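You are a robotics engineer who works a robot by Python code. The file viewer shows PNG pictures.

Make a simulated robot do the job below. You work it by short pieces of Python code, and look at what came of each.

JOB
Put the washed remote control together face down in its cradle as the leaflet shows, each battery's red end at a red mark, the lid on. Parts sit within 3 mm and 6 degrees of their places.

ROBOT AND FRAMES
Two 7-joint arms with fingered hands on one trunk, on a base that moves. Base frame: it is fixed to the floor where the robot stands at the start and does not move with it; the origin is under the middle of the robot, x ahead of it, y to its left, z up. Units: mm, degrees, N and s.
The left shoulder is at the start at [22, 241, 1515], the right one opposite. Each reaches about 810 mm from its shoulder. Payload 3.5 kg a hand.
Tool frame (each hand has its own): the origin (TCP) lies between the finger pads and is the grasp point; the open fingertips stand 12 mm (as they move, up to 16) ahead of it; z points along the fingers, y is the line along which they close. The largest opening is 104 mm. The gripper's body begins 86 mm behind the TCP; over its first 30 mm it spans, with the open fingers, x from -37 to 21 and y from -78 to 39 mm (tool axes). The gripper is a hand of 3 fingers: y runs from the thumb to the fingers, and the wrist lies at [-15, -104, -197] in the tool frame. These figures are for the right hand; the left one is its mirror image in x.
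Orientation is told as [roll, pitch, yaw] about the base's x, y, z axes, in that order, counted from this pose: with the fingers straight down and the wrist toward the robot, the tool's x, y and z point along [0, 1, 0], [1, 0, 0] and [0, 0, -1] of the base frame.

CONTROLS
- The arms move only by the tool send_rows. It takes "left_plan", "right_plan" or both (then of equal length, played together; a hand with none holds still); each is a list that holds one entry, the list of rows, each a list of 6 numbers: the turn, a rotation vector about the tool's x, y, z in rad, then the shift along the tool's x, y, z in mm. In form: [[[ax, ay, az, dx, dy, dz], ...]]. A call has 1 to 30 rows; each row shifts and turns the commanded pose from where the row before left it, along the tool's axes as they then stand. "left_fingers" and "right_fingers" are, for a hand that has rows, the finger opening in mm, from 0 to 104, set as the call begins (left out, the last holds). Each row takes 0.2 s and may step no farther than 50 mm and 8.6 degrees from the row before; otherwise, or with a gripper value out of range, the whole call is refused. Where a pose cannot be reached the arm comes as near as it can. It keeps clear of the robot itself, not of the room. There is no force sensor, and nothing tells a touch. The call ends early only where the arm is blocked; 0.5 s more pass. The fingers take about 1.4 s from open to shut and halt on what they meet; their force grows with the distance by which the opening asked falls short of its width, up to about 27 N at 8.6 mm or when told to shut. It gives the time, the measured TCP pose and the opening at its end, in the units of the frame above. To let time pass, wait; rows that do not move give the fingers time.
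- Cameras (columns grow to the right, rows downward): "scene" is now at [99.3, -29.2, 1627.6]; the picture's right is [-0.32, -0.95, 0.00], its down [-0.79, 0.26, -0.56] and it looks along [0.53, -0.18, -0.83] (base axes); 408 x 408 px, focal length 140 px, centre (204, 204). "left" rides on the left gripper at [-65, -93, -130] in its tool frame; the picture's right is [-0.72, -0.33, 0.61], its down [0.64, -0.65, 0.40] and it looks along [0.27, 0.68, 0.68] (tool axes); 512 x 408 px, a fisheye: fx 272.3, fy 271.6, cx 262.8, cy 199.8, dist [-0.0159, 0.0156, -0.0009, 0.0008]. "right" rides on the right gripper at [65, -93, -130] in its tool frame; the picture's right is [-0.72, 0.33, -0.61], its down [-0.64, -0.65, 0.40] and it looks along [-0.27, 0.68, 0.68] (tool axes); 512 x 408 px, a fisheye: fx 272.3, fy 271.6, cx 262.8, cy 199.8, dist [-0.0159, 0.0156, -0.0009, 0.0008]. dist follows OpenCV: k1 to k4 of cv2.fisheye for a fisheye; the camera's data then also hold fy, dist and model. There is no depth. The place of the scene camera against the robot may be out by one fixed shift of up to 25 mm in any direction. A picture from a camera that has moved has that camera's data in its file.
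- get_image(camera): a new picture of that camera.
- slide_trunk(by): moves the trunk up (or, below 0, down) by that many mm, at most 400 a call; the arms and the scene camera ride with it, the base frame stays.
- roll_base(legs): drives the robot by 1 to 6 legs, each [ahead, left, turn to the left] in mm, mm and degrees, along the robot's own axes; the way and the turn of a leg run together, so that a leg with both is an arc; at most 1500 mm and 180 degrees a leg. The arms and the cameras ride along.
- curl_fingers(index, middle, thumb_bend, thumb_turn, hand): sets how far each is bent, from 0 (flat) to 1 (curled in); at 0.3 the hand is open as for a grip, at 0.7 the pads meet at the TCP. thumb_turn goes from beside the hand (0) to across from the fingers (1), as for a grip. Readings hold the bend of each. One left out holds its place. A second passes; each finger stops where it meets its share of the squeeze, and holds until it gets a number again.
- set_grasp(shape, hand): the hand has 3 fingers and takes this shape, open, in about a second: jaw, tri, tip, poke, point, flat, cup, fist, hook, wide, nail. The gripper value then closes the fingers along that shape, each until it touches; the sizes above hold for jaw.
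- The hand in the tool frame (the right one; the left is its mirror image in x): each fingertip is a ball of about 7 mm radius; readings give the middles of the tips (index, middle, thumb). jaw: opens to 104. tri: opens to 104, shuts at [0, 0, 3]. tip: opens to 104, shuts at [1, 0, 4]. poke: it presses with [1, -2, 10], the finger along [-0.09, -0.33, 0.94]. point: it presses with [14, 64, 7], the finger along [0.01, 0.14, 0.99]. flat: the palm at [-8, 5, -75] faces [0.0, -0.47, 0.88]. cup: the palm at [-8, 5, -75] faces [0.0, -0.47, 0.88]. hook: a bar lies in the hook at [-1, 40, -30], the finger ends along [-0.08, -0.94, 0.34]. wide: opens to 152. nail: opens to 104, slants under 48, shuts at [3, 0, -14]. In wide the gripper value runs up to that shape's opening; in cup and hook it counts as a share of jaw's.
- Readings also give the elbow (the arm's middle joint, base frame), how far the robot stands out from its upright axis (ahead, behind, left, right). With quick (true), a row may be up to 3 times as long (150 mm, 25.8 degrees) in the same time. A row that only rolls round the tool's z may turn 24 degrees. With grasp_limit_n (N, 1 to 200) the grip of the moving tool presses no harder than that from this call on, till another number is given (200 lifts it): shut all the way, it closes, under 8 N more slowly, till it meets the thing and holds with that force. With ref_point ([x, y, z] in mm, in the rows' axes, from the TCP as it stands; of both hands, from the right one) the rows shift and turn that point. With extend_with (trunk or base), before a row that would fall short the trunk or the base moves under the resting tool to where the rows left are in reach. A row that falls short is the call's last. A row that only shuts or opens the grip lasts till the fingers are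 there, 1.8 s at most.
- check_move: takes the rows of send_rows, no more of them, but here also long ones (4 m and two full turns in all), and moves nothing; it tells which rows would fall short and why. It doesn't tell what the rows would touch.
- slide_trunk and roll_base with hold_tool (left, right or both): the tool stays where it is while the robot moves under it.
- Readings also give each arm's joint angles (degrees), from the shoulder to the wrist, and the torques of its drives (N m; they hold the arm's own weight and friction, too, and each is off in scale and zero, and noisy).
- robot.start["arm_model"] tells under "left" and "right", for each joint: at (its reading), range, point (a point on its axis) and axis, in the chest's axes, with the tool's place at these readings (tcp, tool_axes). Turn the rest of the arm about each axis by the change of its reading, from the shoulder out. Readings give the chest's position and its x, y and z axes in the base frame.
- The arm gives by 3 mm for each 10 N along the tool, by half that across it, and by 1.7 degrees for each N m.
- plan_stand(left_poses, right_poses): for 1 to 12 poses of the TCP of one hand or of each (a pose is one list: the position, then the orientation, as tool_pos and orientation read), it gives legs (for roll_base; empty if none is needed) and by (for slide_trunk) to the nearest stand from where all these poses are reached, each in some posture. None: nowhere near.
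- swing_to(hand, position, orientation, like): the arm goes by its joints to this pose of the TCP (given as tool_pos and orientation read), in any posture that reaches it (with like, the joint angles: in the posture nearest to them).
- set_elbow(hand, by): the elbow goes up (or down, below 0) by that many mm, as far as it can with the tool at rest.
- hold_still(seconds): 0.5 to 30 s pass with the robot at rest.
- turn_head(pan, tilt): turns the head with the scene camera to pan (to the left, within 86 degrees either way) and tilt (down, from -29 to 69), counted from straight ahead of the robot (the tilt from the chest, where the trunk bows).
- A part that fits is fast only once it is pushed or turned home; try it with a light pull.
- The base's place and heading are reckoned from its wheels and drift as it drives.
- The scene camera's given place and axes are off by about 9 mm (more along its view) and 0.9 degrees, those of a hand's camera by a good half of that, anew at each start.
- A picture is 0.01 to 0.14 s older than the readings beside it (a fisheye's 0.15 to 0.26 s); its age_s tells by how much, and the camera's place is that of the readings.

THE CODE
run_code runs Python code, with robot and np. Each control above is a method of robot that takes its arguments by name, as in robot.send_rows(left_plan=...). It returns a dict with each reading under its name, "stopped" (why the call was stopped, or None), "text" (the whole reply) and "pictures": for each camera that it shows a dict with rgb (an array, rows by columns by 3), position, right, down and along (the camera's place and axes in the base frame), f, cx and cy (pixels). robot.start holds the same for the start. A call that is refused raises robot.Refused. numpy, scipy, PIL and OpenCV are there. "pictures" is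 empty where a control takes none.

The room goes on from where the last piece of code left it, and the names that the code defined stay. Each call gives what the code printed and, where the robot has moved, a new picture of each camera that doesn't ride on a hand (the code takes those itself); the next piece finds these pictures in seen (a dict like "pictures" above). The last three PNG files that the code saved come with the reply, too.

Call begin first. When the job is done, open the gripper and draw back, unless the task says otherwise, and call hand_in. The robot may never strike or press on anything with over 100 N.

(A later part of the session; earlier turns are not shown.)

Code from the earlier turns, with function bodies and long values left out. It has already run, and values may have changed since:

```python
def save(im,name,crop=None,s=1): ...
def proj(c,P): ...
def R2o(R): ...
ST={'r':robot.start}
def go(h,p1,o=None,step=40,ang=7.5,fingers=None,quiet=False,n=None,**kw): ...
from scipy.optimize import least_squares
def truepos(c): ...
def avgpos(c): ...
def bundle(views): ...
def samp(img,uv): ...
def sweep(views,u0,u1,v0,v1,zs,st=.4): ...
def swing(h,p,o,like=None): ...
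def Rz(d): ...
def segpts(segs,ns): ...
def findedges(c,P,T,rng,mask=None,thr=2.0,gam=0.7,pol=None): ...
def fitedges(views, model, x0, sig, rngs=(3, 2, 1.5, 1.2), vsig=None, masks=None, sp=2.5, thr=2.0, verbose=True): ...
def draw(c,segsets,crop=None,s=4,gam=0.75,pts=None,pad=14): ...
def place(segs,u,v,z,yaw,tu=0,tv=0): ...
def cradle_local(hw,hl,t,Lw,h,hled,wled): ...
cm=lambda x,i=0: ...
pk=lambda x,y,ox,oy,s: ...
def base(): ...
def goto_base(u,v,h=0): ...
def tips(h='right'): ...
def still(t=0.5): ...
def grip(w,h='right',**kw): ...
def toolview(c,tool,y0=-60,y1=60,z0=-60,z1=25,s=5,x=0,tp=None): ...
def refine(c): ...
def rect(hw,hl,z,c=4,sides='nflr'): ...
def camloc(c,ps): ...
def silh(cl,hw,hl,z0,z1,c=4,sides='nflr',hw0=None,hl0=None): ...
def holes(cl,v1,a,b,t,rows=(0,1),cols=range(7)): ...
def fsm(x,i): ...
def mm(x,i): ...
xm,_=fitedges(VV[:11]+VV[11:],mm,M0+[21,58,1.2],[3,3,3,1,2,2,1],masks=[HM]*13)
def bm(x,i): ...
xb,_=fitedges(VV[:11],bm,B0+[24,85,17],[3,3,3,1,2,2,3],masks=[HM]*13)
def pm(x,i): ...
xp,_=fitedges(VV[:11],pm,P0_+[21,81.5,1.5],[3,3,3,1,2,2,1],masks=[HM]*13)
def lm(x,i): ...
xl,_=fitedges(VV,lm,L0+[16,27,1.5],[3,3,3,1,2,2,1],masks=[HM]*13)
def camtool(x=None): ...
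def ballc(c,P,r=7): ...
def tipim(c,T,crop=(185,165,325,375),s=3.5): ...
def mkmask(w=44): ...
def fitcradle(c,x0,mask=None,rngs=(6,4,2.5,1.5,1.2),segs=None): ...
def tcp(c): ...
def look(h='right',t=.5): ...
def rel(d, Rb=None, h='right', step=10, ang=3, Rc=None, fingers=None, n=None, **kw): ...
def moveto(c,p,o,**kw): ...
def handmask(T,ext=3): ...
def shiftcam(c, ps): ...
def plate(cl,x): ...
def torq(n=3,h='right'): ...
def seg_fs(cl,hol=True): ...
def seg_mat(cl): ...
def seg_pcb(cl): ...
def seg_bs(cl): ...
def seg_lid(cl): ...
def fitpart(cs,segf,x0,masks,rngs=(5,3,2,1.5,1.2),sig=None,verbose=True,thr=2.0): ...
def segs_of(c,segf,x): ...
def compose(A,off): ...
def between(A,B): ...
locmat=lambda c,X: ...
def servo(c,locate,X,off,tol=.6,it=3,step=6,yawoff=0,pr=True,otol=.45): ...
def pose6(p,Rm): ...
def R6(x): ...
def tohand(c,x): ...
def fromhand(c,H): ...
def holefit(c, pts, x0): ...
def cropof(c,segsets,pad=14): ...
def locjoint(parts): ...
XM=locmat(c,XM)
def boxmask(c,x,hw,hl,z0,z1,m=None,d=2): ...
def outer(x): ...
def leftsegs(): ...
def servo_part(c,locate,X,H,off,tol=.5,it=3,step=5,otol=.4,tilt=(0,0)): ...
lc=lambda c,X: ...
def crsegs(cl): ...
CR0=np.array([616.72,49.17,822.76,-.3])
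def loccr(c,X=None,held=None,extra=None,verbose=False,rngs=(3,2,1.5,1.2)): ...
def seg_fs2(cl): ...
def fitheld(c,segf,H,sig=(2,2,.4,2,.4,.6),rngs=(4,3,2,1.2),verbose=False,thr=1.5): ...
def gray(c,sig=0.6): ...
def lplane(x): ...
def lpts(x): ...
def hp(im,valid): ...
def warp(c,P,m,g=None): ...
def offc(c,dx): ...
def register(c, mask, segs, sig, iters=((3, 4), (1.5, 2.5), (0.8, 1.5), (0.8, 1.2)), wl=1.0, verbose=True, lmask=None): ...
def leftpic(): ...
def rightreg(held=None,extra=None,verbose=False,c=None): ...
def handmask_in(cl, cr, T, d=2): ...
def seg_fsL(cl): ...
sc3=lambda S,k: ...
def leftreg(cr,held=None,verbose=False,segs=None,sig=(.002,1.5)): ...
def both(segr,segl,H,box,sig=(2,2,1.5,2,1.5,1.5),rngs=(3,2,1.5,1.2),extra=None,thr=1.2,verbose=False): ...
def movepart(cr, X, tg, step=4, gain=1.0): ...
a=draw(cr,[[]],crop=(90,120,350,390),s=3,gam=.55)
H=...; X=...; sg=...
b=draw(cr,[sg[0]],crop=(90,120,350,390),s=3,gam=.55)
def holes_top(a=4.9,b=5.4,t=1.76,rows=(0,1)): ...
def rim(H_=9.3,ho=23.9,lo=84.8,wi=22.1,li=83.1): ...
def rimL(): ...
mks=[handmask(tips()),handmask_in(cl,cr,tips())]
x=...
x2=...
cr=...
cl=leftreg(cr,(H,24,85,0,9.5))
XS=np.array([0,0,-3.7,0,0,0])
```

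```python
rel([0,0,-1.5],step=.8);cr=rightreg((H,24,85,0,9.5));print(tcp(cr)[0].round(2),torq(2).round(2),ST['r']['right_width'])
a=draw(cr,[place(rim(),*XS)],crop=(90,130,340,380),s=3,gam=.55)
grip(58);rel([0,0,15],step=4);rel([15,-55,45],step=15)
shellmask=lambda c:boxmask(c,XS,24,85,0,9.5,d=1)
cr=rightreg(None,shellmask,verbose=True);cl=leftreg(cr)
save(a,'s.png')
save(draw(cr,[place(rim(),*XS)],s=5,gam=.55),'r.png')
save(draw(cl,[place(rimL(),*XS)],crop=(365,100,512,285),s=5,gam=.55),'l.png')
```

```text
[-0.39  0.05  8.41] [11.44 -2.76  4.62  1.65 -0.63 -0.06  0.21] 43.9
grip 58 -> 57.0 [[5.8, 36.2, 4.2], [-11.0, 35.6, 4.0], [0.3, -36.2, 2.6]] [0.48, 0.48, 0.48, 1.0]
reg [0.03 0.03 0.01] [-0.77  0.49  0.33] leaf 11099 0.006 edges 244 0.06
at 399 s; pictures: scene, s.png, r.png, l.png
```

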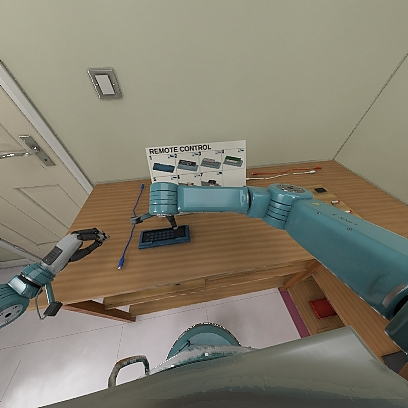

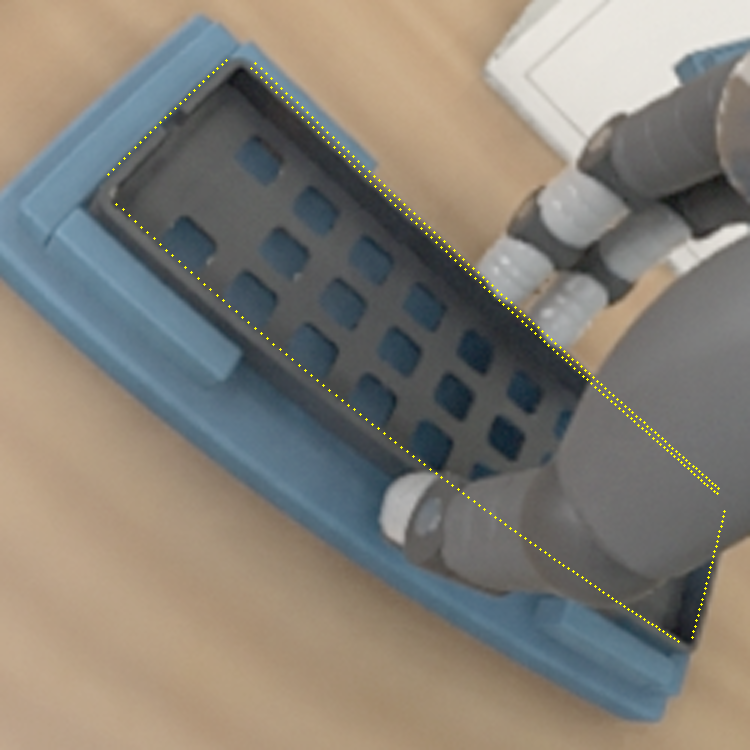

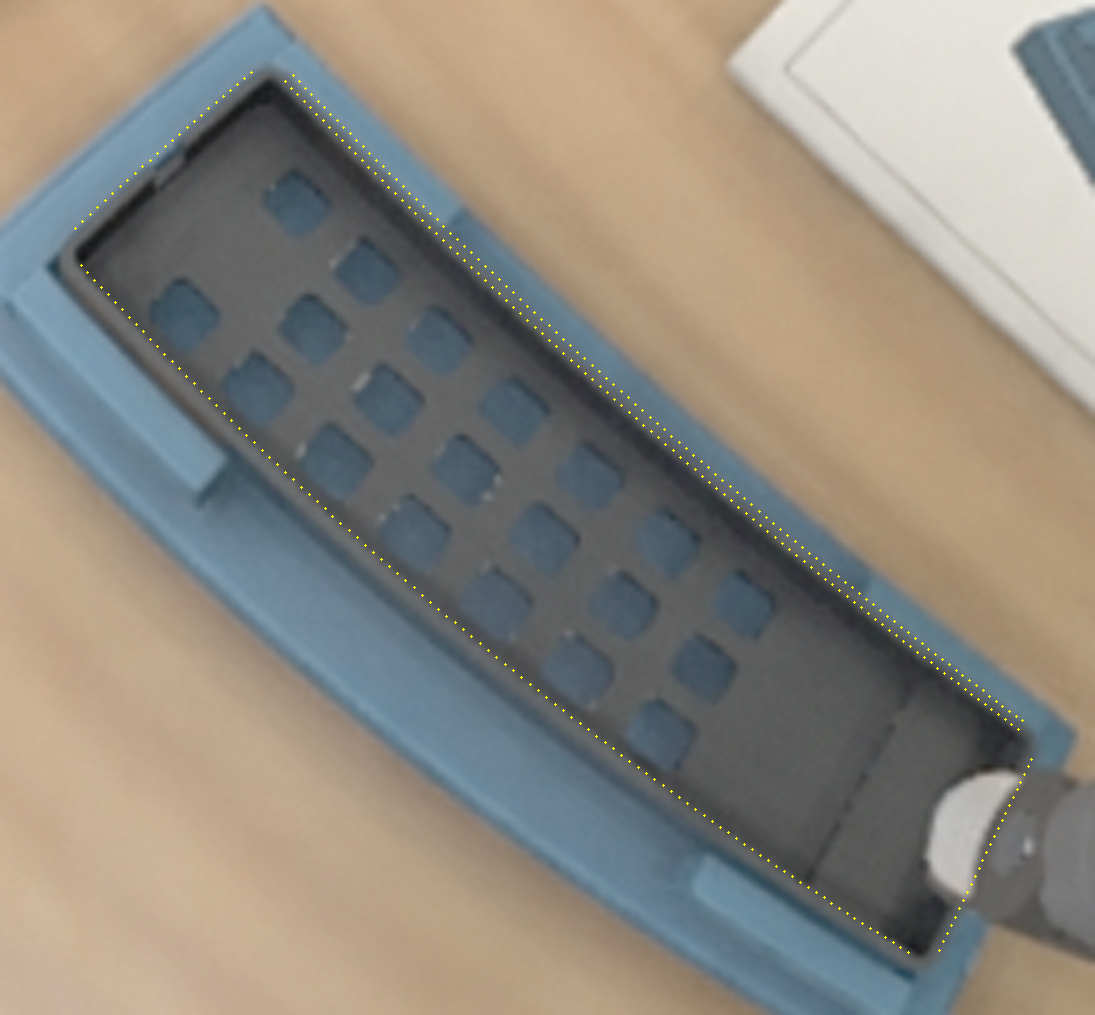

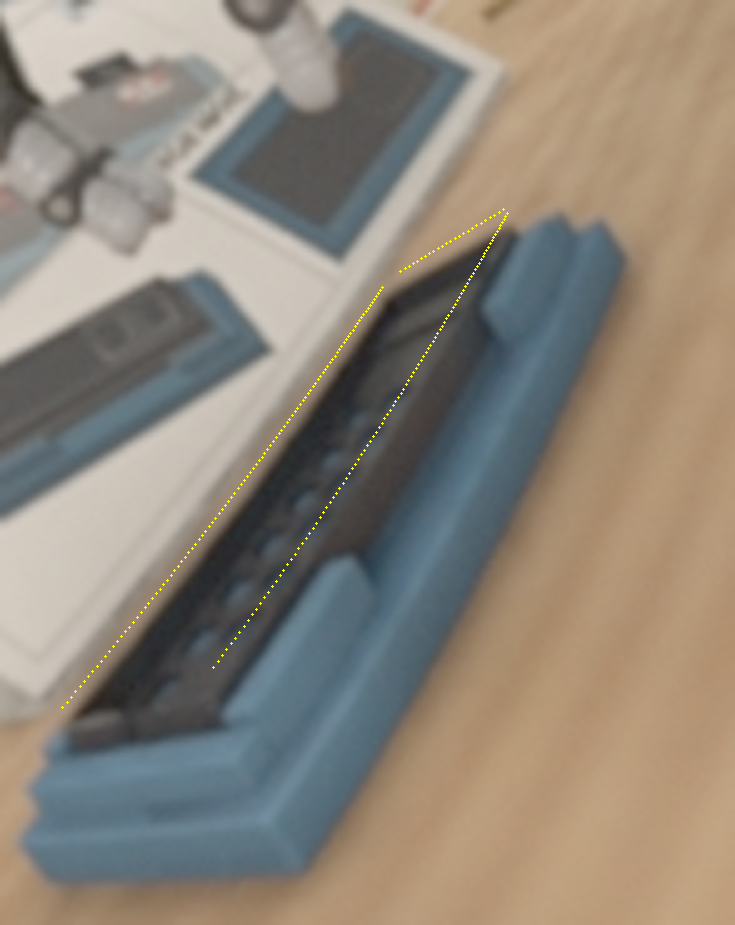

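```python
XS=np.array([0,0,-5.7,0,0,0]);SV=[cr]
def C2T(p): return CR0[:3]+Rz(CR0[3])@np.array(p,float)
for p,o in [([-25,-90,50],[0,0,0]),([45,-30,55],[0,0,0]),([0,-20,55],[0,0,-20]),([-10,-100,60],[0,-15,0])]:
    go('right',C2T(p),o,quiet=True);SV.append(rightreg(None,shellmask,verbose=True))
mk=handmask(tips())
def shellmodel(x,i):
    S=holes_top(x[6],x[7],x[8])+rim(9.3,x[9],x[10],x[11],x[12]);cl_=SV[i]['position']
    if cl_[1]<80: S+=[((-19,x[12],9.3),(-5,x[12],9.3)),((5,x[12],9.3),(19,x[12],9.3))]
    S+=[((-19,-x[12],9.3),(19,-x[12],9.3))]
    return place(S,*x[:6])
x,_=fitedges(SV,shellmodel,np.r_[XS,4.6,5.1,1.5,23.9,84.8,22.1,83.1],[2,2,2,1,1,1,.5,.5,1,.5,.5,.5,.5],rngs=(1.6,1.3,1.1,1.0),masks=[mk]*5,thr=1.2,sp=1.5)
xs=x;XS=x[:6].copy()
save(draw(SV[2],[shellmodel(x,2)],s=5,gam=.55),'r.png');save(draw(SV[4],[shellmodel(x,4)],s=5,gam=.55),'l.png')
```

```text
reg [ 0.04  0.08 -0.  ] [-0.59 -0.18  0.81] leaf 16973 0.005 edges 221 0.09
reg [-0.07  0.02  0.07] [0.45 0.67 0.88] leaf 8250 0.008 edges 231 0.13
reg [-0.08  0.02  0.09] [-0.11  0.03  1.31] leaf 15557 0.006 edges 200 0.12
reg [-0.01  0.04 -0.01] [-0.71 -0.4  -0.21] leaf 16306 0.005 edges 188 0.17
fit [ 0.28 -0.39 -5.39  0.25  0.19  0.06  4.58  4.59  1.74 24.11 84.97 22.09 83.23] sd [0.02 0.02 0.04 0.02 0.04 0.1  0.02 0.03 0.05 0.03 0.03 0.02 0.04] n/med [(477, 0.12), (521, 0.21), (451, 0.14), (404, 0.17), (481, 0.2)]
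at 405 s; pictures: scene, r.png, l.png
```

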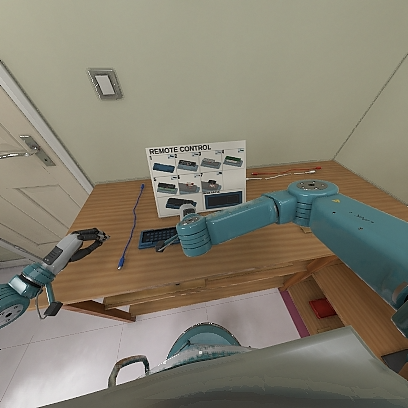

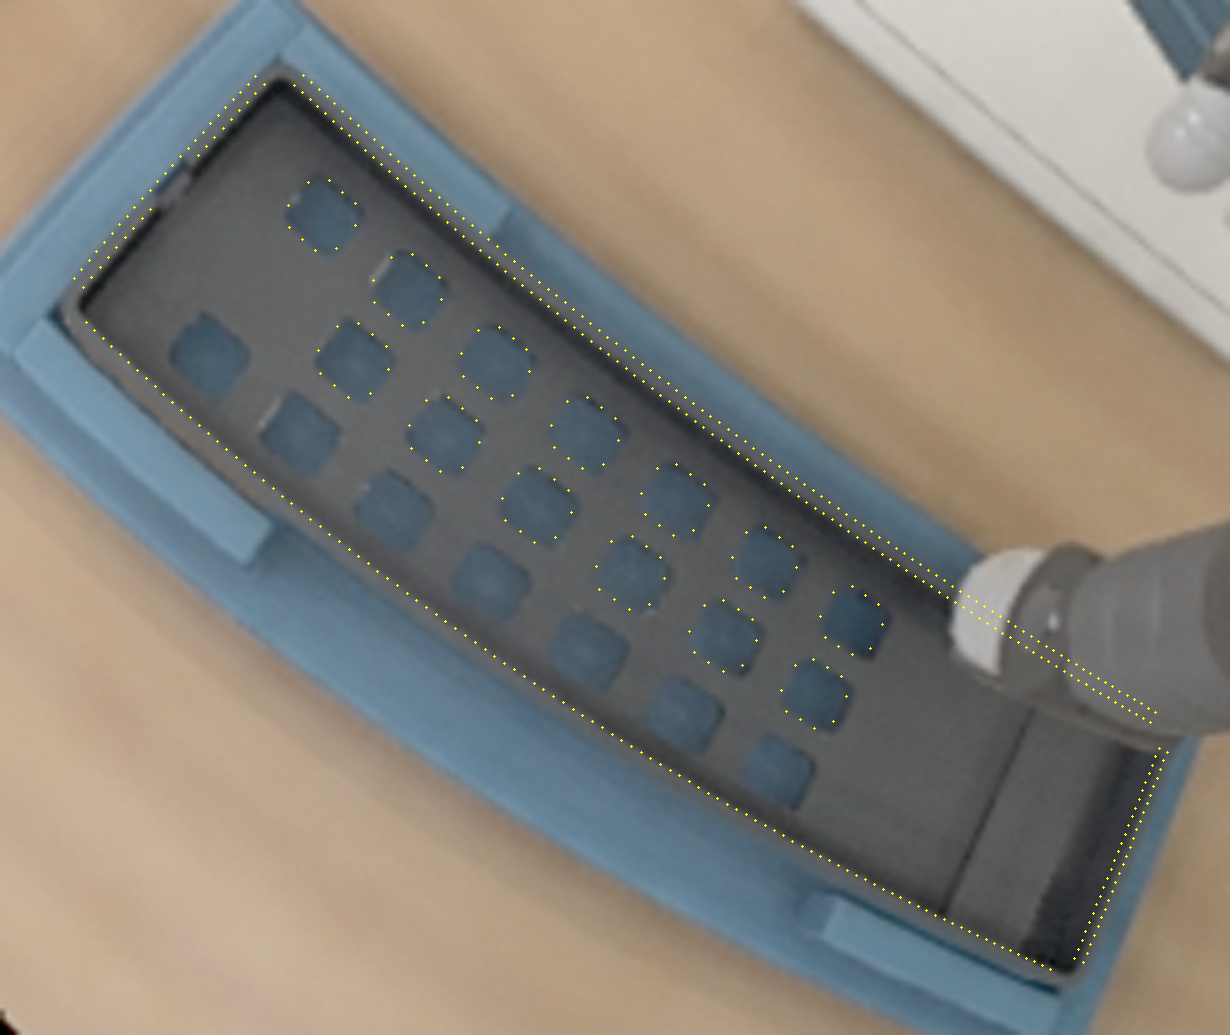

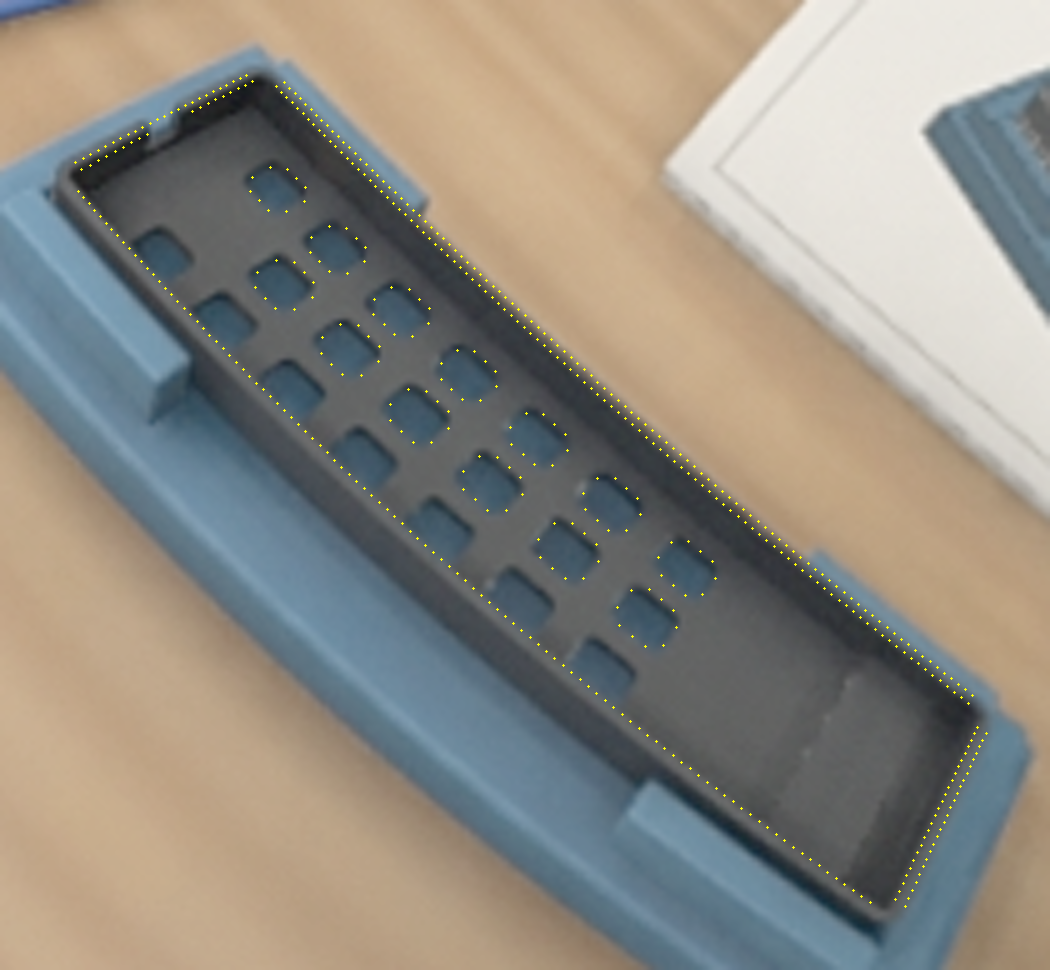

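```python
def totray():
    go('right',[640,-250,920],[0,0,0],quiet=True)
    goto_base(129,-280)
B_M=between(xm[:4],xb[:4]);P_M=between(xm[:4],xp[:4]);L_M=between(xm[:4],xl[:4]);print(B_M,P_M,L_M)
totray()
go('right',[660,-660,890],[0,0,0],fingers=51)
c=look();XM=fitpart(c,seg_mat,XM,handmask(tips()),rngs=(10,6,3,2,1.2))
lb=locjoint([(seg_mat,[0,0,0,0]),(seg_bs,B_M)])
c,XM=servo(c,lb,XM,B_M+[0,-2,40,0],it=2,step=15)
grip(51);c=look()
c,XM=servo(c,lb,XM,B_M+[0.3,-2,28,0],it=3,step=4)
save(draw(c,[segs_of(c,seg_bs,compose(XM,B_M)),segs_of(c,seg_mat,XM)],s=4),'r.png')
```

```text
[-60.9494279   -1.78019852  -9.08965061  -0.0130752 ] [-122.94828479    0.19988229   -1.99215651    0.0739522 ] [  52.88650516 -145.80971849   -2.65499124    0.00441402]
base [ 130.5 -286.2    0.3] None
right p [ 663.  -659.5  889.6] o [ 0.2 -0.2 -0.2] w 50.5 q [85.2, 72.8, -90.7, 106.7, 55.3, -49.7, 47.5] elb [ 318. -806. 1146.] t 411.1 stopped None
fit [ 697.74 -623.56  820.15    0.34] sd [0.1  0.06 0.16 0.06] n/med [(118, 0.06)]
  err [-2.63  1.42  1.11] [ 0.17 -0.09  0.02] tq [8.15, 2.43, 5.43, 0.39, -0.35, 0.23, 0.19]
  err [-0.11  0.01 -0.1 ] [ 0.16 -0.03  0.04] tq [7.76, 2.8, 5.43, 0.48, -0.37, 0.23, 0.22]
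grip 51 -> 50.5 [[5.4, 32.1, 3.9], [-11.5, 32.7, 3.7], [-0.5, -33.4, 3.3]] [0.51, 0.5, 0.51, 1.0]
  err [-1.32  0.13 -0.68] [ 0.3  -0.1   0.09] tq [7.94, 3.27, 5.4, 0.53, -0.36, 0.2, 0.2]
  err [-0.03 -0.69  0.4 ] [ 0.15 -0.11 -0.02] tq [7.73, 2.59, 5.4, 0.43, -0.35, 0.21, 0.2]
  err [-0.07 -0.63  0.31] [ 0.15 -0.11 -0.  ] tq [7.96, 2.92, 5.37, 0.46, -0.34, 0.22, 0.2]
at 419 s; pictures: scene, r.png
```

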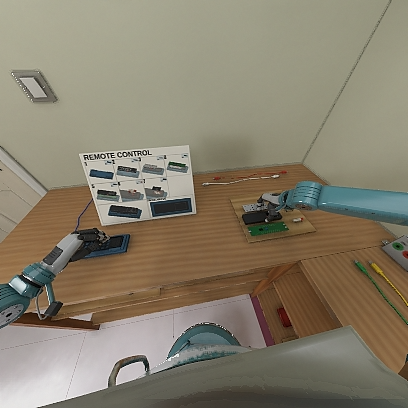

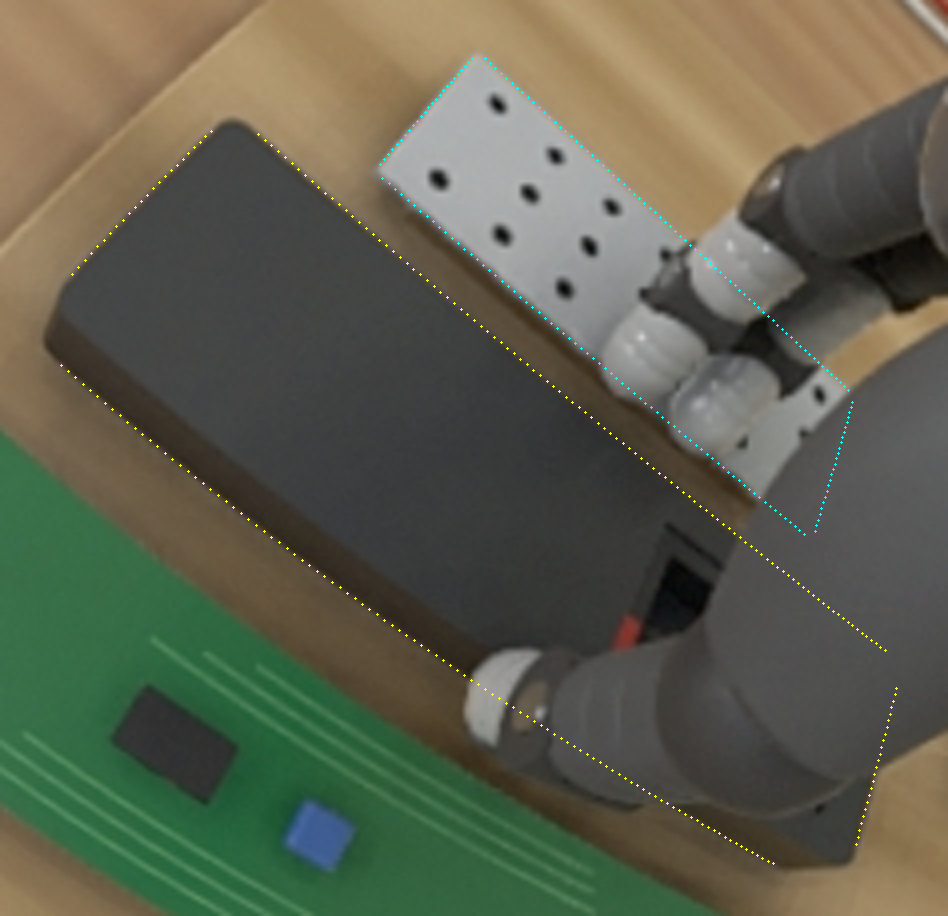

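```python
c,XM=servo(c,lb,XM,B_M+[0.3,-2,20,0],it=1,step=3)
c,XM=servo(c,lb,XM,B_M+[0.3,-2,15.3,0],it=2,step=2)
grip(0,grasp_limit_n=5);still(1);print(ST['r']['right_width'],tips())
c=look();XM=locmat(c,XM);X=fitpart(c,seg_bs,compose(XM,B_M),handmask(tips()),rngs=(3,2,1.2),sig=[3,3,.01,2]);print(between(XM,X));HB=tohand(c,X);print(HB[0])
a=draw(c,[segs_of(c,seg_bs,X)],crop=(90,120,340,380),s=2.8)
rel([0,0,8],step=2)
c=look();X=fitheld(c,seg_bs,HB,verbose=True);print(tohand(c,X)[0],ST['r']['right_width'],tips())
b=draw(c,[segs_of(c,seg_bs,fromhand(c,HB))],crop=(90,120,340,380),s=2.8)
save(np.hstack([a,b]),'r.png')
```

```text
err [1.12 0.1  0.62] [ 0.1  -0.02  0.01] tq [8.15, 3.0, 5.36, 0.54, -0.36, 0.21, 0.2]
  err [-0.95 -0.61 -1.66] [ 0.13 -0.09 -0.09] tq [7.61, 2.91, 5.1, 0.55, -0.29, 0.2, 0.19]
  err [0.67 0.2  0.05] [ 0.21 -0.09  0.03] tq [7.85, 2.97, 5.29, 0.51, -0.36, 0.22, 0.2]
grip 0 -> 44.5 [[6.2, 29.1, 4.3], [-10.8, 29.2, 3.4], [0.7, -31.2, 2.8]] [0.53, 0.53, 0.52, 1.0]
44.5 [[  6.2  29.1   4.3]
 [-10.8  29.2   3.4]
 [  0.7 -31.2   2.8]]
fit [ 637.76 -625.73  809.74   -0.04] sd [0.04 0.05 0.01 0.04] n/med [(83, 0.18)]
[-62.16628875  -1.29914122  -9.08738644  -0.53838147]
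[ 1.97979842  0.11650902 16.88692625]
fit [ 637.05 -625.62  818.99   -0.09   -0.68   -0.33] sd [0.15 0.06 0.19 0.1  0.22 0.44] n/med [(84, 0.05)]
[ 1.7373128  -0.44130801 15.65304862] 44.5 [[  6.2  29.1   4.3]
 [-10.8  29.2   3.4]
 [  0.7 -31.2   2.8]]
at 428 s; pictures: scene, r.png
```

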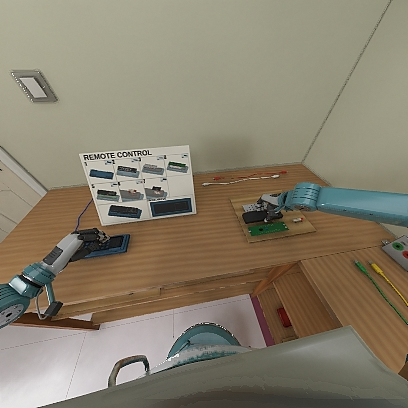

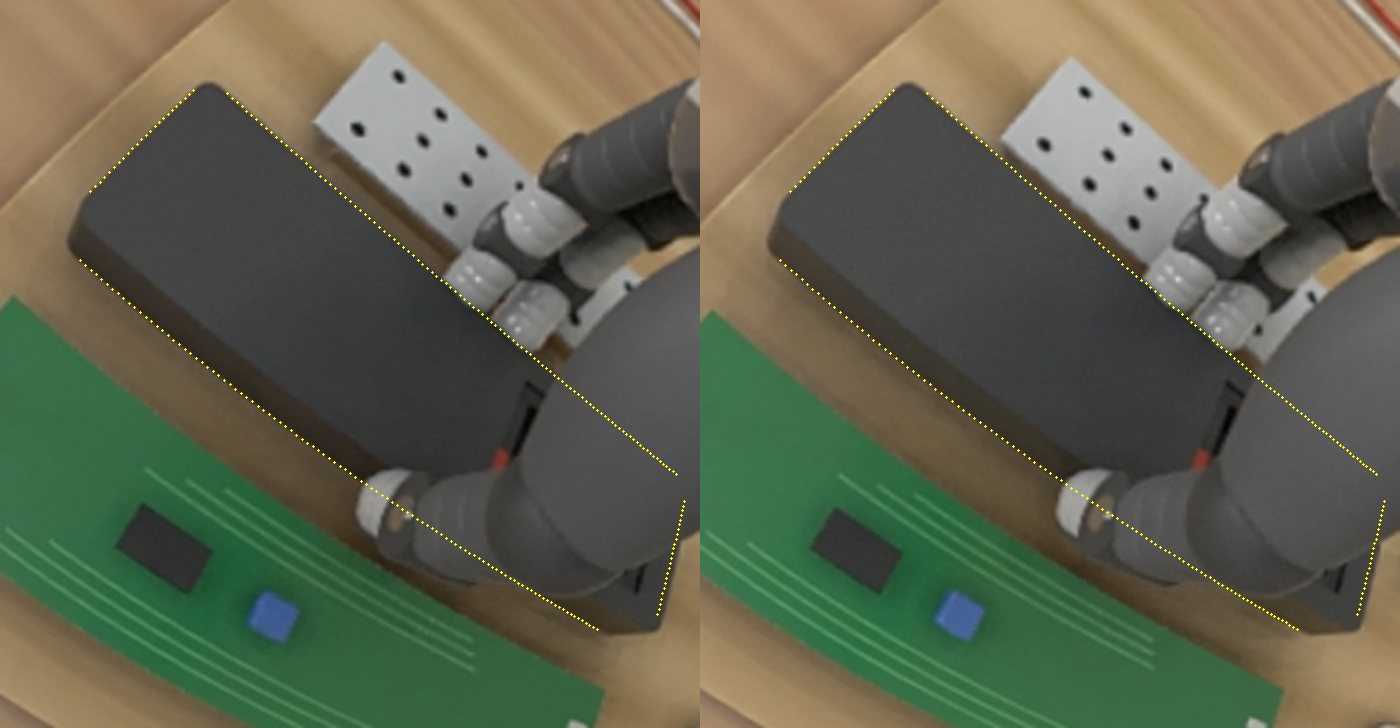

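```python
HB=(np.array([1.75,-.4,15.4]),HB[1])
rel([0,0,25],step=8);rel([136,0,0],step=20)
c=look();XM=locmat(c,XM);X=fitheld(c,seg_bs,HB,verbose=True);print(between(XM,X))
c,XM=servo_part(c,locmat,XM,HB,[75,-2,-4,0],it=1,step=8)
c,XM=servo_part(c,locmat,XM,HB,[75,-2,-9.3,0],it=1,step=2)
grip(58);rel([0,0,30],step=5)
c=look();XM=locmat(c,XM);X=fitpart(c,seg_bs,compose(XM,[75,-2,-9,0]),handmask(tips()),rngs=(4,3,2,1.2));B_M=between(XM,X);print(B_M)
save(draw(c,[segs_of(c,seg_bs,X),segs_of(c,seg_mat,XM)],s=4),'r.png')
```

```text
fit [ 772.69 -623.14  844.28   -0.57    1.01   -0.34] sd [0.18 0.07 0.26 0.12 0.24 0.45] n/med [(83, 0.05)]
[73.81873853  0.04740657 24.46899689 -1.20715578]
  err [ 0.95 -3.46 -2.44 -0.06] tilt [-0.08  0.26] tq [12.92, 1.94, 5.27, -0.07, -0.22, 0.37, 0.22]
  err [-0.21  1.09  0.83 -0.05] tilt [-0.05  0.17] tq [12.89, 2.31, 5.24, -0.22, -0.21, 0.39, 0.2]
grip 58 -> 55.9 [[6.3, 36.2, 3.7], [-11.6, 36.2, 4.3], [-0.1, -36.9, 2.8]] [0.48, 0.48, 0.49, 1.0]
fit [ 774.05 -623.69  810.75    0.31] sd [0.09 0.06 0.16 0.04] n/med [(102, 0.04)]
[74.81195745 -1.05924086 -9.42239154 -0.27389817]
at 440 s; pictures: scene, r.png
```

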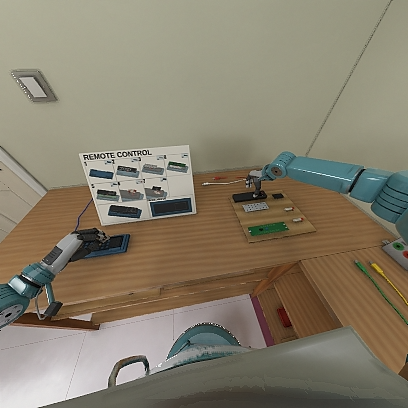

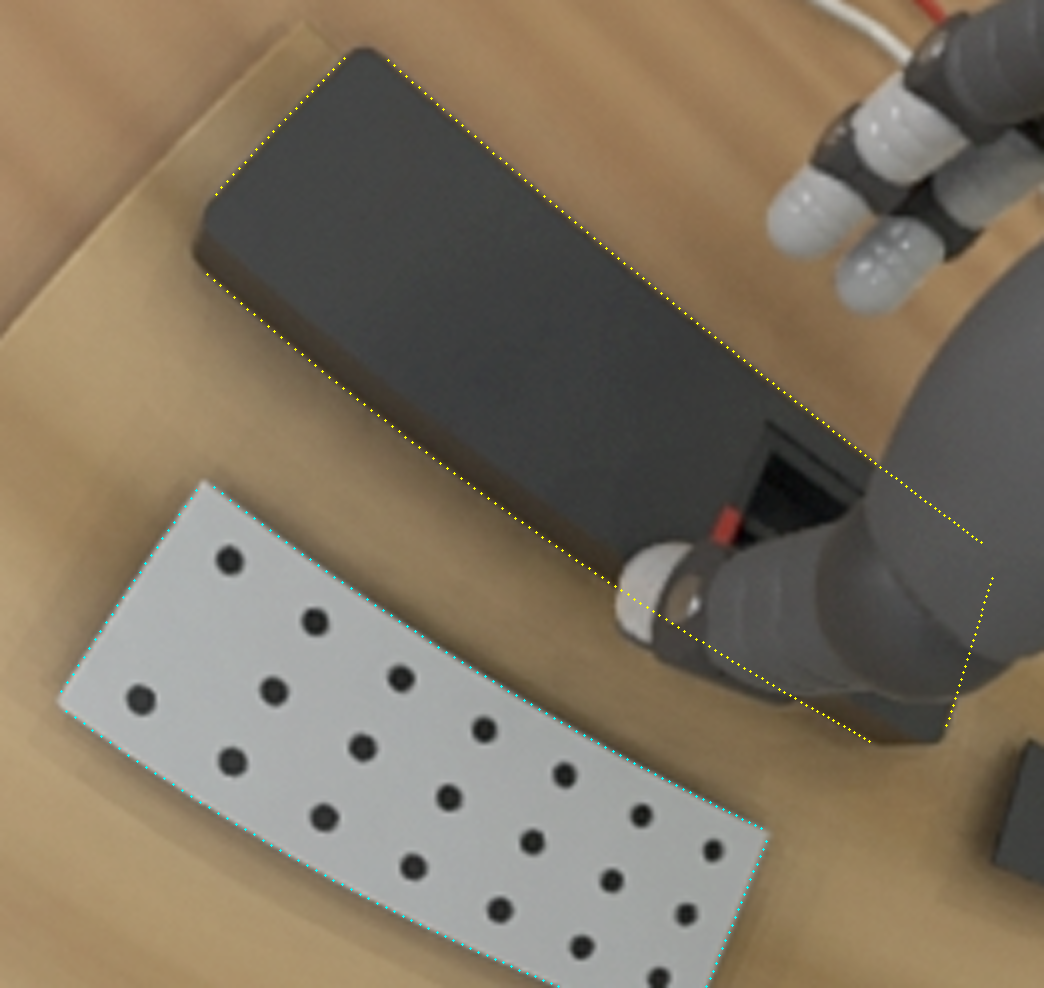

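```python
DOTS=np.array([(13*r_,48-16*k,0) for r_ in(1,0,-1) for k in range(7) if not(r_==0 and k==0)],float)+[.14,-.05,0]
def dotobs(c,x,mask,rad=5):
    g=np.asarray(c['rgb']).astype(float).mean(2);pr=proj(c,DOTS@R6(x).T+x[:3]);I=[];Q=[]
    for j,p in enumerate(pr):
        q=p.copy();ok=True
        for it in range(4):
            x0_,y0_=int(round(q[0])),int(round(q[1]));r_=rad+2
            if x0_<r_ or y0_<r_ or x0_>511-r_ or y0_>407-r_ or mask[y0_,x0_]: ok=False;break
            w=g[y0_-r_:y0_+r_+1,x0_-r_:x0_+r_+1];yy,xx=np.mgrid[y0_-r_:y0_+r_+1,x0_-r_:x0_+r_+1];d=np.hypot(xx-q[0],yy-q[1])
            ring=w[(d>rad)&(d<rad+1.5)];bg=np.percentile(ring,60);ww=np.clip(bg*.85-w,0,None)*(d<=rad)
            if ww.sum()<100: ok=False;break
            q=np.array([(xx*ww).sum(),(yy*ww).sum()])/ww.sum()
        if ok and ring.min()>bg*.7 and np.linalg.norm(q-p)<7: I.append(j);Q.append(q)
    return np.array(I),np.array(Q)
def fitmat(c,x0,mask=None,sig=None,verbose=False):
    mask=handmask(tips(),1) if mask is None else mask;x0=np.array(x0,float);x=x0.copy();sig=np.array(sig if sig is not None else [5,5,5,5,5,5][:len(x0)])
    for rad in(6,5):
        I,Q=dotobs(c,x,mask,rad)
        s=least_squares(lambda x:np.r_[(proj(c,DOTS[I]@R6(x).T+x[:3])-Q).ravel()/.08,(x-x0)/sig],x,loss='soft_l1');x=s.x
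    if verbose: print('mat',x.round(2),'n',len(I),'rms',round(float(np.sqrt(np.mean(s.fun[:-len(x)]**2)))*.08,3),'sd',np.sqrt(np.diag(np.linalg.inv(s.jac.T@s.jac))).round(2))
    return x
locdots=lambda c,X:fitmat(c,locmat(c,X))
print(fitmat(c,np.r_[XM,0,0],verbose=True)-np.r_[XM,0,0])
PITCH=0
def servo(c,locate,X,off,tol=.6,it=3,step=6,pr=True,otol=.45,rp=(0,0)):
    for k in range(it):
        tgt=compose(X,off);p,Rr=tcp(c);eo=R2o(Rr)-[rp[0],rp[1],tgt[3]];eo=(eo+180)%360-180
        corr=np.where(np.abs(eo)>.9,eo,np.where(np.abs(eo)>[otol,otol,.15],eo*[.5,.5,.9],0))
        moveto(c,tgt[:3],R2o(Rr)-corr,step=step)
        c=look();X=locate(c,X);p,Rr=tcp(c);e=Rz(-X[3])@(p-compose(X,off)[:3]);eo=R2o(Rr)-[rp[0],rp[1],compose(X,off)[3]];eo=(eo+180)%360-180
        if pr: print('  err',e.round(2),eo.round(2),'tq',ST['r']['right_joint torques'])
        if np.abs(e).max()<tol and np.abs(eo).max()<otol: break
    return c,X
c,XM=servo(c,locdots,XM,[0,-1.5,35,0],it=1,step=15,rp=(0,-1))
grip(49)
c=look()
c,XM=servo(c,locdots,XM,[0,-1.5,14,0],it=2,step=5,rp=(0,-1))
c,XM=servo(c,locdots,XM,[0,-1.5,5,0],it=1,step=3,rp=(0,-1))
c,XM=servo(c,locdots,XM,[0,-1.5,2.7,0],it=4,step=2,tol=.45,rp=(0,-1))
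fitmat(c,np.r_[XM,0,0],verbose=True)
save(draw(c,[segs_of(c,seg_mat,XM)],s=5,pts=DOTS@R6(XM).T+XM[:3]),'r.png')
```

```text
mat [ 699.17 -623.51  820.26    0.56    0.04    0.4 ] n 19 rms 0.041 sd [0.02 0.04 0.14 0.03 0.13 0.22]
[-0.05994842 -0.11431522  0.08658785 -0.01871293  0.04402414  0.39794742]
  err [ 0.64 -0.1  -0.56] [-0.1   0.25  0.16] tq [10.04, 1.65, 5.68, 0.08, -0.32, 0.28, 0.2]
grip 49 -> 48.6 [[5.8, 32.9, 3.8], [-11.0, 31.4, 3.4], [-0.1, -32.2, 3.1]] [0.51, 0.51, 0.51, 1.0]
  err [-0.06  1.06  0.41] [-0.08  0.25  0.19] tq [10.11, 2.36, 5.62, 0.24, -0.32, 0.26, 0.21]
  err [-0.47 -0.82  0.58] [-0.15  0.28  0.13] tq [9.98, 2.51, 5.61, 0.25, -0.33, 0.27, 0.21]
  err [-0.26  0.21 -1.47] [-0.13  0.29  0.14] tq [10.26, 2.3, 5.61, 0.31, -0.31, 0.25, 0.21]
  err [-0.2   0.29 -0.13] [-0.17  0.28  0.15] tq [10.03, 2.46, 5.53, 0.27, -0.31, 0.25, 0.19]
mat [ 698.61 -623.86  820.43    0.62    0.18    0.15] n 13 rms 0.041 sd [0.08 0.04 0.12 0.07 0.12 0.15]
at 450 s; pictures: scene, r.png
```

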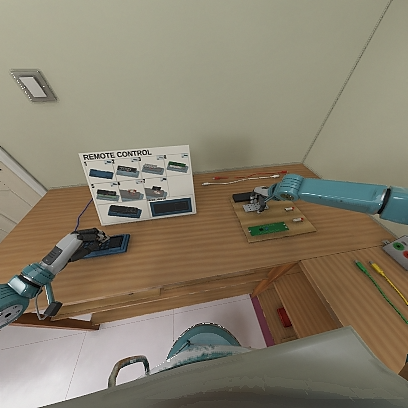

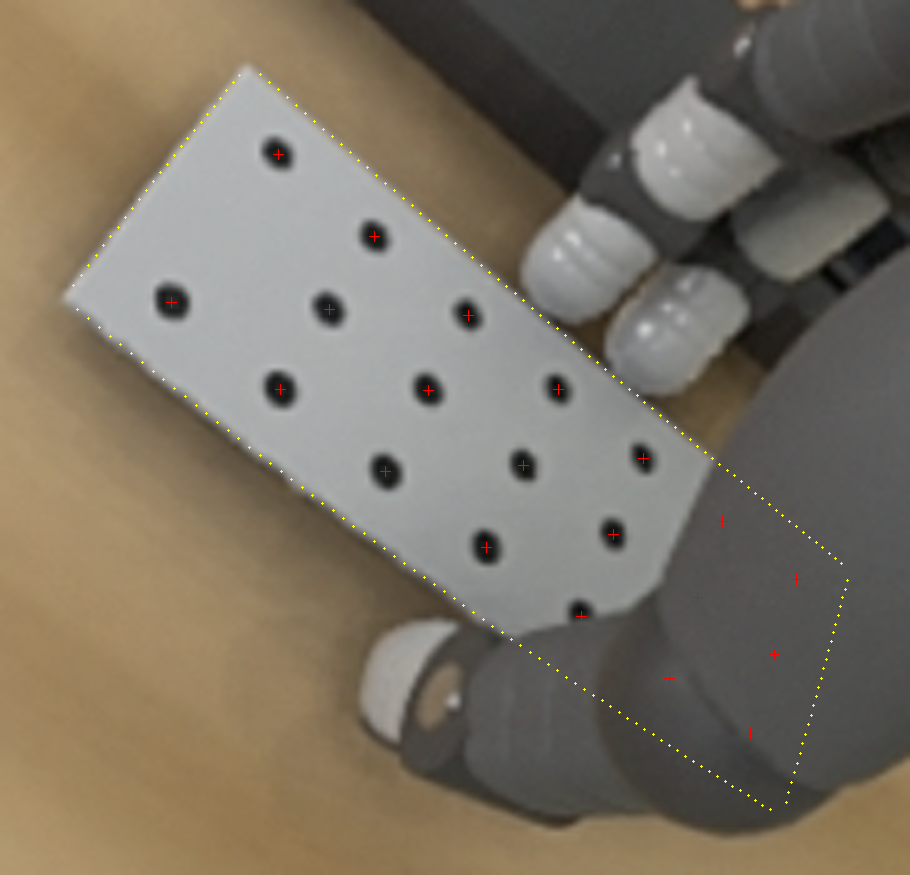

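```python
grip(32,grasp_limit_n=3);still(1);print(ST['r']['right_width'],tips())
c=look();X=fitmat(c,np.r_[XM,0,0],verbose=True);HMt=tohand(c,X);print(HMt[0])
a=draw(c,[segs_of(c,seg_mat,X)],crop=(120,150,320,350),s=3.5)
rel([0,0,5],step=1.5)
c=look();X=fitmat(c,fromhand(c,HMt),verbose=True);HMt=tohand(c,X);print(HMt[0],ST['r']['right_width'],tips())
b=draw(c,[segs_of(c,seg_mat,X)],crop=(120,150,320,350),s=3.5)
save(np.hstack([a,b]),'r.png')
```

```text
grip 32 -> 39.5 [[5.3, 25.2, 4.3], [-11.4, 24.4, 4.3], [-0.8, -27.2, 3.1]] [0.56, 0.56, 0.54, 1.0]
39.5 [[  5.3  25.2   4.3]
 [-11.4  24.4   4.3]
 [ -0.8 -27.2   3.1]]
mat [ 697.21 -623.91  820.78   -0.92    0.47   -0.26] n 12 rms 0.046 sd [0.09 0.04 0.12 0.07 0.13 0.15]
[ 1.29880387 -1.30297644  2.091774  ]
mat [ 698.3  -623.8   825.42   -0.9     0.91   -0.27] n 12 rms 0.045 sd [0.09 0.04 0.12 0.07 0.12 0.15]
[ 1.30712868 -1.34102448  2.06792194] 39.5 [[  5.3  25.2   4.3]
 [-11.4  24.4   4.3]
 [ -0.8 -27.2   3.1]]
at 454 s; pictures: scene, r.png
```

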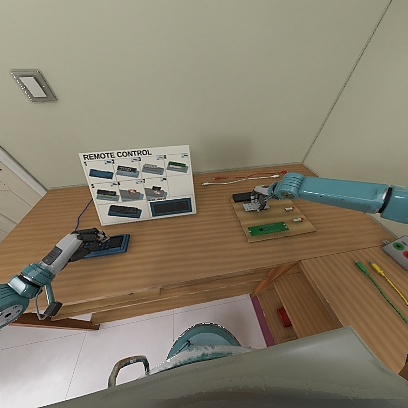

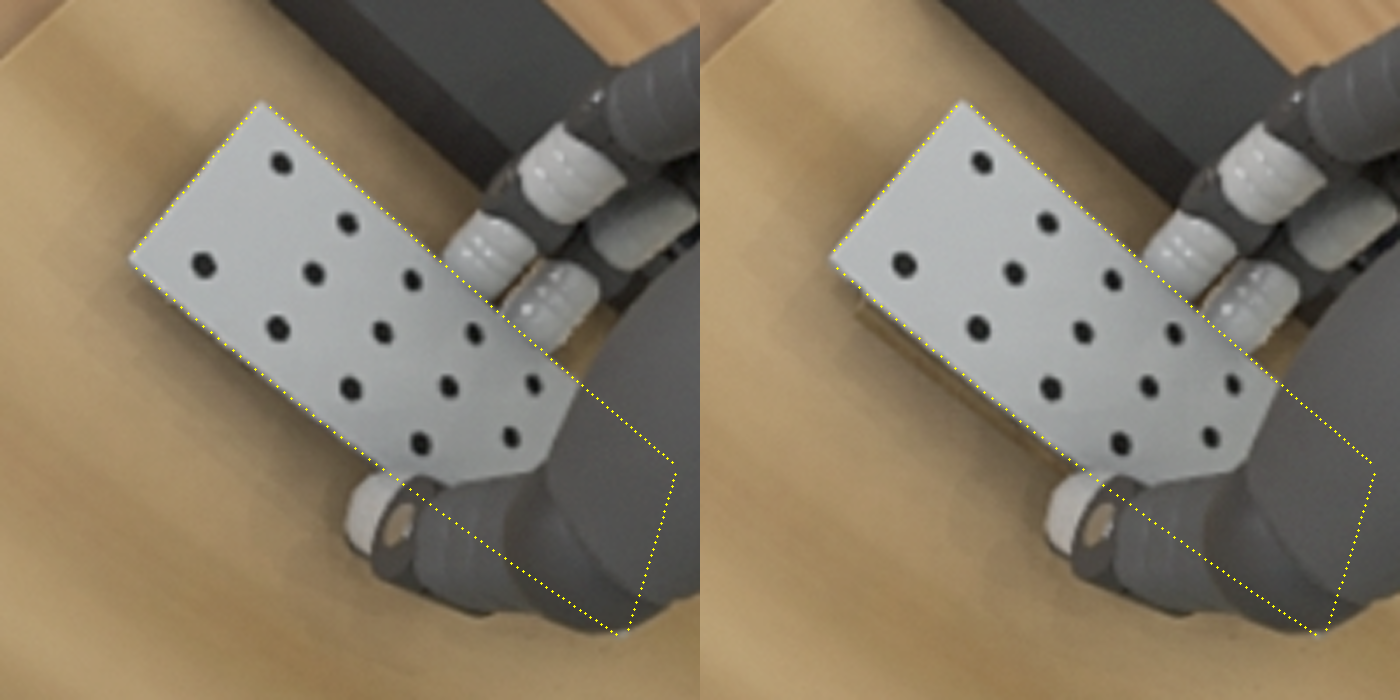

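```python
rel([0,0,60],step=12)
go('right',[625,-400,890],[0,-1,0],step=25,quiet=True)
goto_base(129,-40)
go('right',[617,-40,875],[0,-1,0],step=25)
def recradle(held=None,extra=None):
    global CR0
    c=look();m=handmask(tips())
    if held is not None: m=boxmask(c,fromhand(c,held[0]),*held[1:],m=m,d=2)
    cc=shiftcam(c,CR0)
    if extra is not None: m=m|extra(cc)
    cr,y=register(cc,m,crsegs(cc['position']),(.004,6),iters=((5,8),(3,5),(2,3),(.8,1.5),(.8,1.2)))
    # new cradle pose in the reckoned frame
    yaw=CR0[3]-np.degrees(y[2]);CR0=np.r_[c['position']-Rz(yaw)@cr['position'],yaw];print('CR0',CR0.round(2));return cr
shellmask=lambda c:boxmask(c,XS,24,85,0,9.5,d=1)
cr=recradle((HMt,21,58,-7,0),shellmask)
X=fitmat(cr,fromhand(cr,HMt),verbose=True);HMt=tohand(cr,X);print(HMt[0])
cl=leftreg(cr,(HMt,21,58,-7,0),verbose=True)
save(draw(cr,[segs_of(cr,seg_mat,X),place(rim(),*XS),crsegs(cr['position'])],s=3.5),'r.png')
save(draw(cl,[segs_of(cl,seg_mat,X)],s=8,pad=20),'l.png')
```

```text
base [130.  -30.3  -0.1] None
right p [615.9 -40.1 876.5] o [ 0.3 -0.8 -0. ] w 39.5 q [81.7, 17.0, -91.4, 108.0, 34.7, -89.8, 91.8] elb [ 485. -336. 1087.] t 462.3 stopped None
reg [-0.02  0.16  0.33] [-1.29  0.52  1.68] leaf 15839 0.005 edges 212 0.09
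CR0 [618.15  48.11 821.08  -0.63]
mat [ -3.37 -87.55  52.56  -1.07   1.34  -0.14] n 12 rms 0.038 sd [0.09 0.04 0.12 0.07 0.12 0.15]
[ 1.34629726 -1.25173263  2.16198222]
reg [ 0.05 -0.05 -0.03] [ 0.12 -0.58 -2.92] leaf 20623 0.019 edges 379 0.23
at 463 s; pictures: scene, r.png, l.png
```

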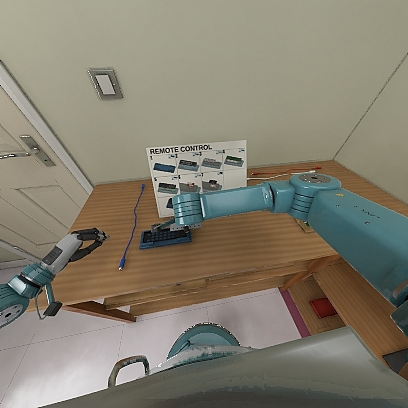

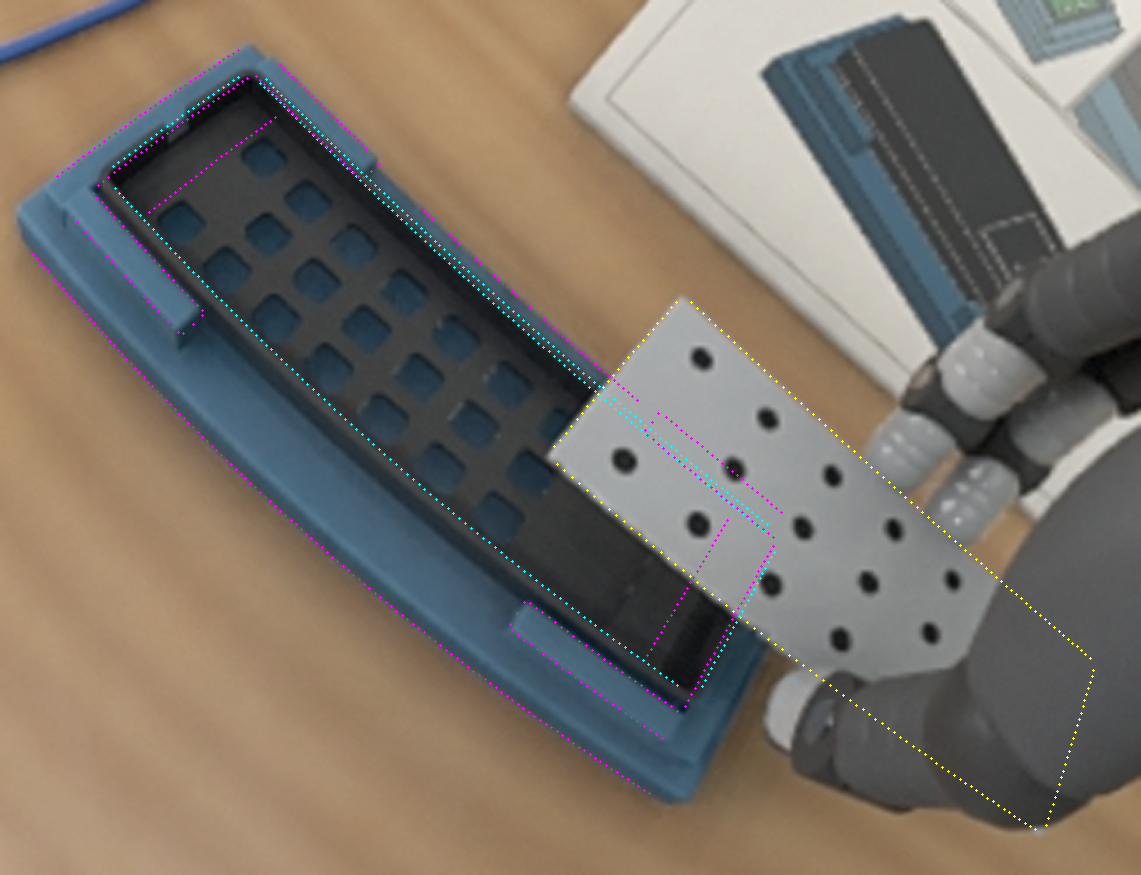

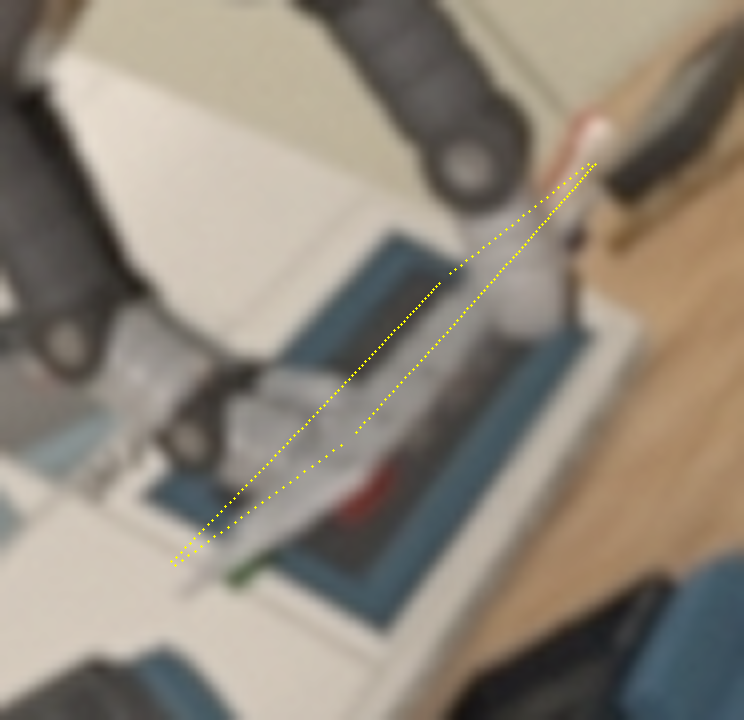

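```python
MT=compose(XS[:4],[0,18.04,0,0]);print(MT)
movepart(cr,X,[MT[0],MT[1],28,MT[3],0,0],step=15)
cr=rightreg((HMt,21,58,-7,0),shellmask,verbose=True);X=fitmat(cr,fromhand(cr,HMt),verbose=True);HMt=tohand(cr,X)
cl=leftreg(cr,(HMt,21,58,-7,0),verbose=True)
full=lambda hw,hl,z:rect(hw,hl,z,0)
save(draw(cr,[segs_of(cr,seg_mat,X),place(rim(),*XS),crsegs(cr['position'])],s=3.5),'r.png')
save(draw(cl,[place(full(21,58,0),*X),place(full(24,85,9.3),*XS),leftsegs()],s=6,pad=10),'l.png')
save(draw(cl,[[]],crop=(375,110,490,235),s=8),'s.png')
```

```text
[ 0.20188382 17.64962073 -5.38590089  0.24612859]
reg [-0.03  0.03  0.  ] [-0.87  0.33 -1.83] leaf 6667 0.006 edges 172 0.07
mat [ 2.7  16.02 24.22  0.4   0.11 -0.5 ] n 12 rms 0.031 sd [0.09 0.04 0.12 0.06 0.11 0.14]
reg [0.16 0.07 0.04] [-0.47 -0.48 -1.84] leaf 6186 0.017 edges 304 0.14
at 465 s; pictures: scene, r.png, l.png, s.png
```

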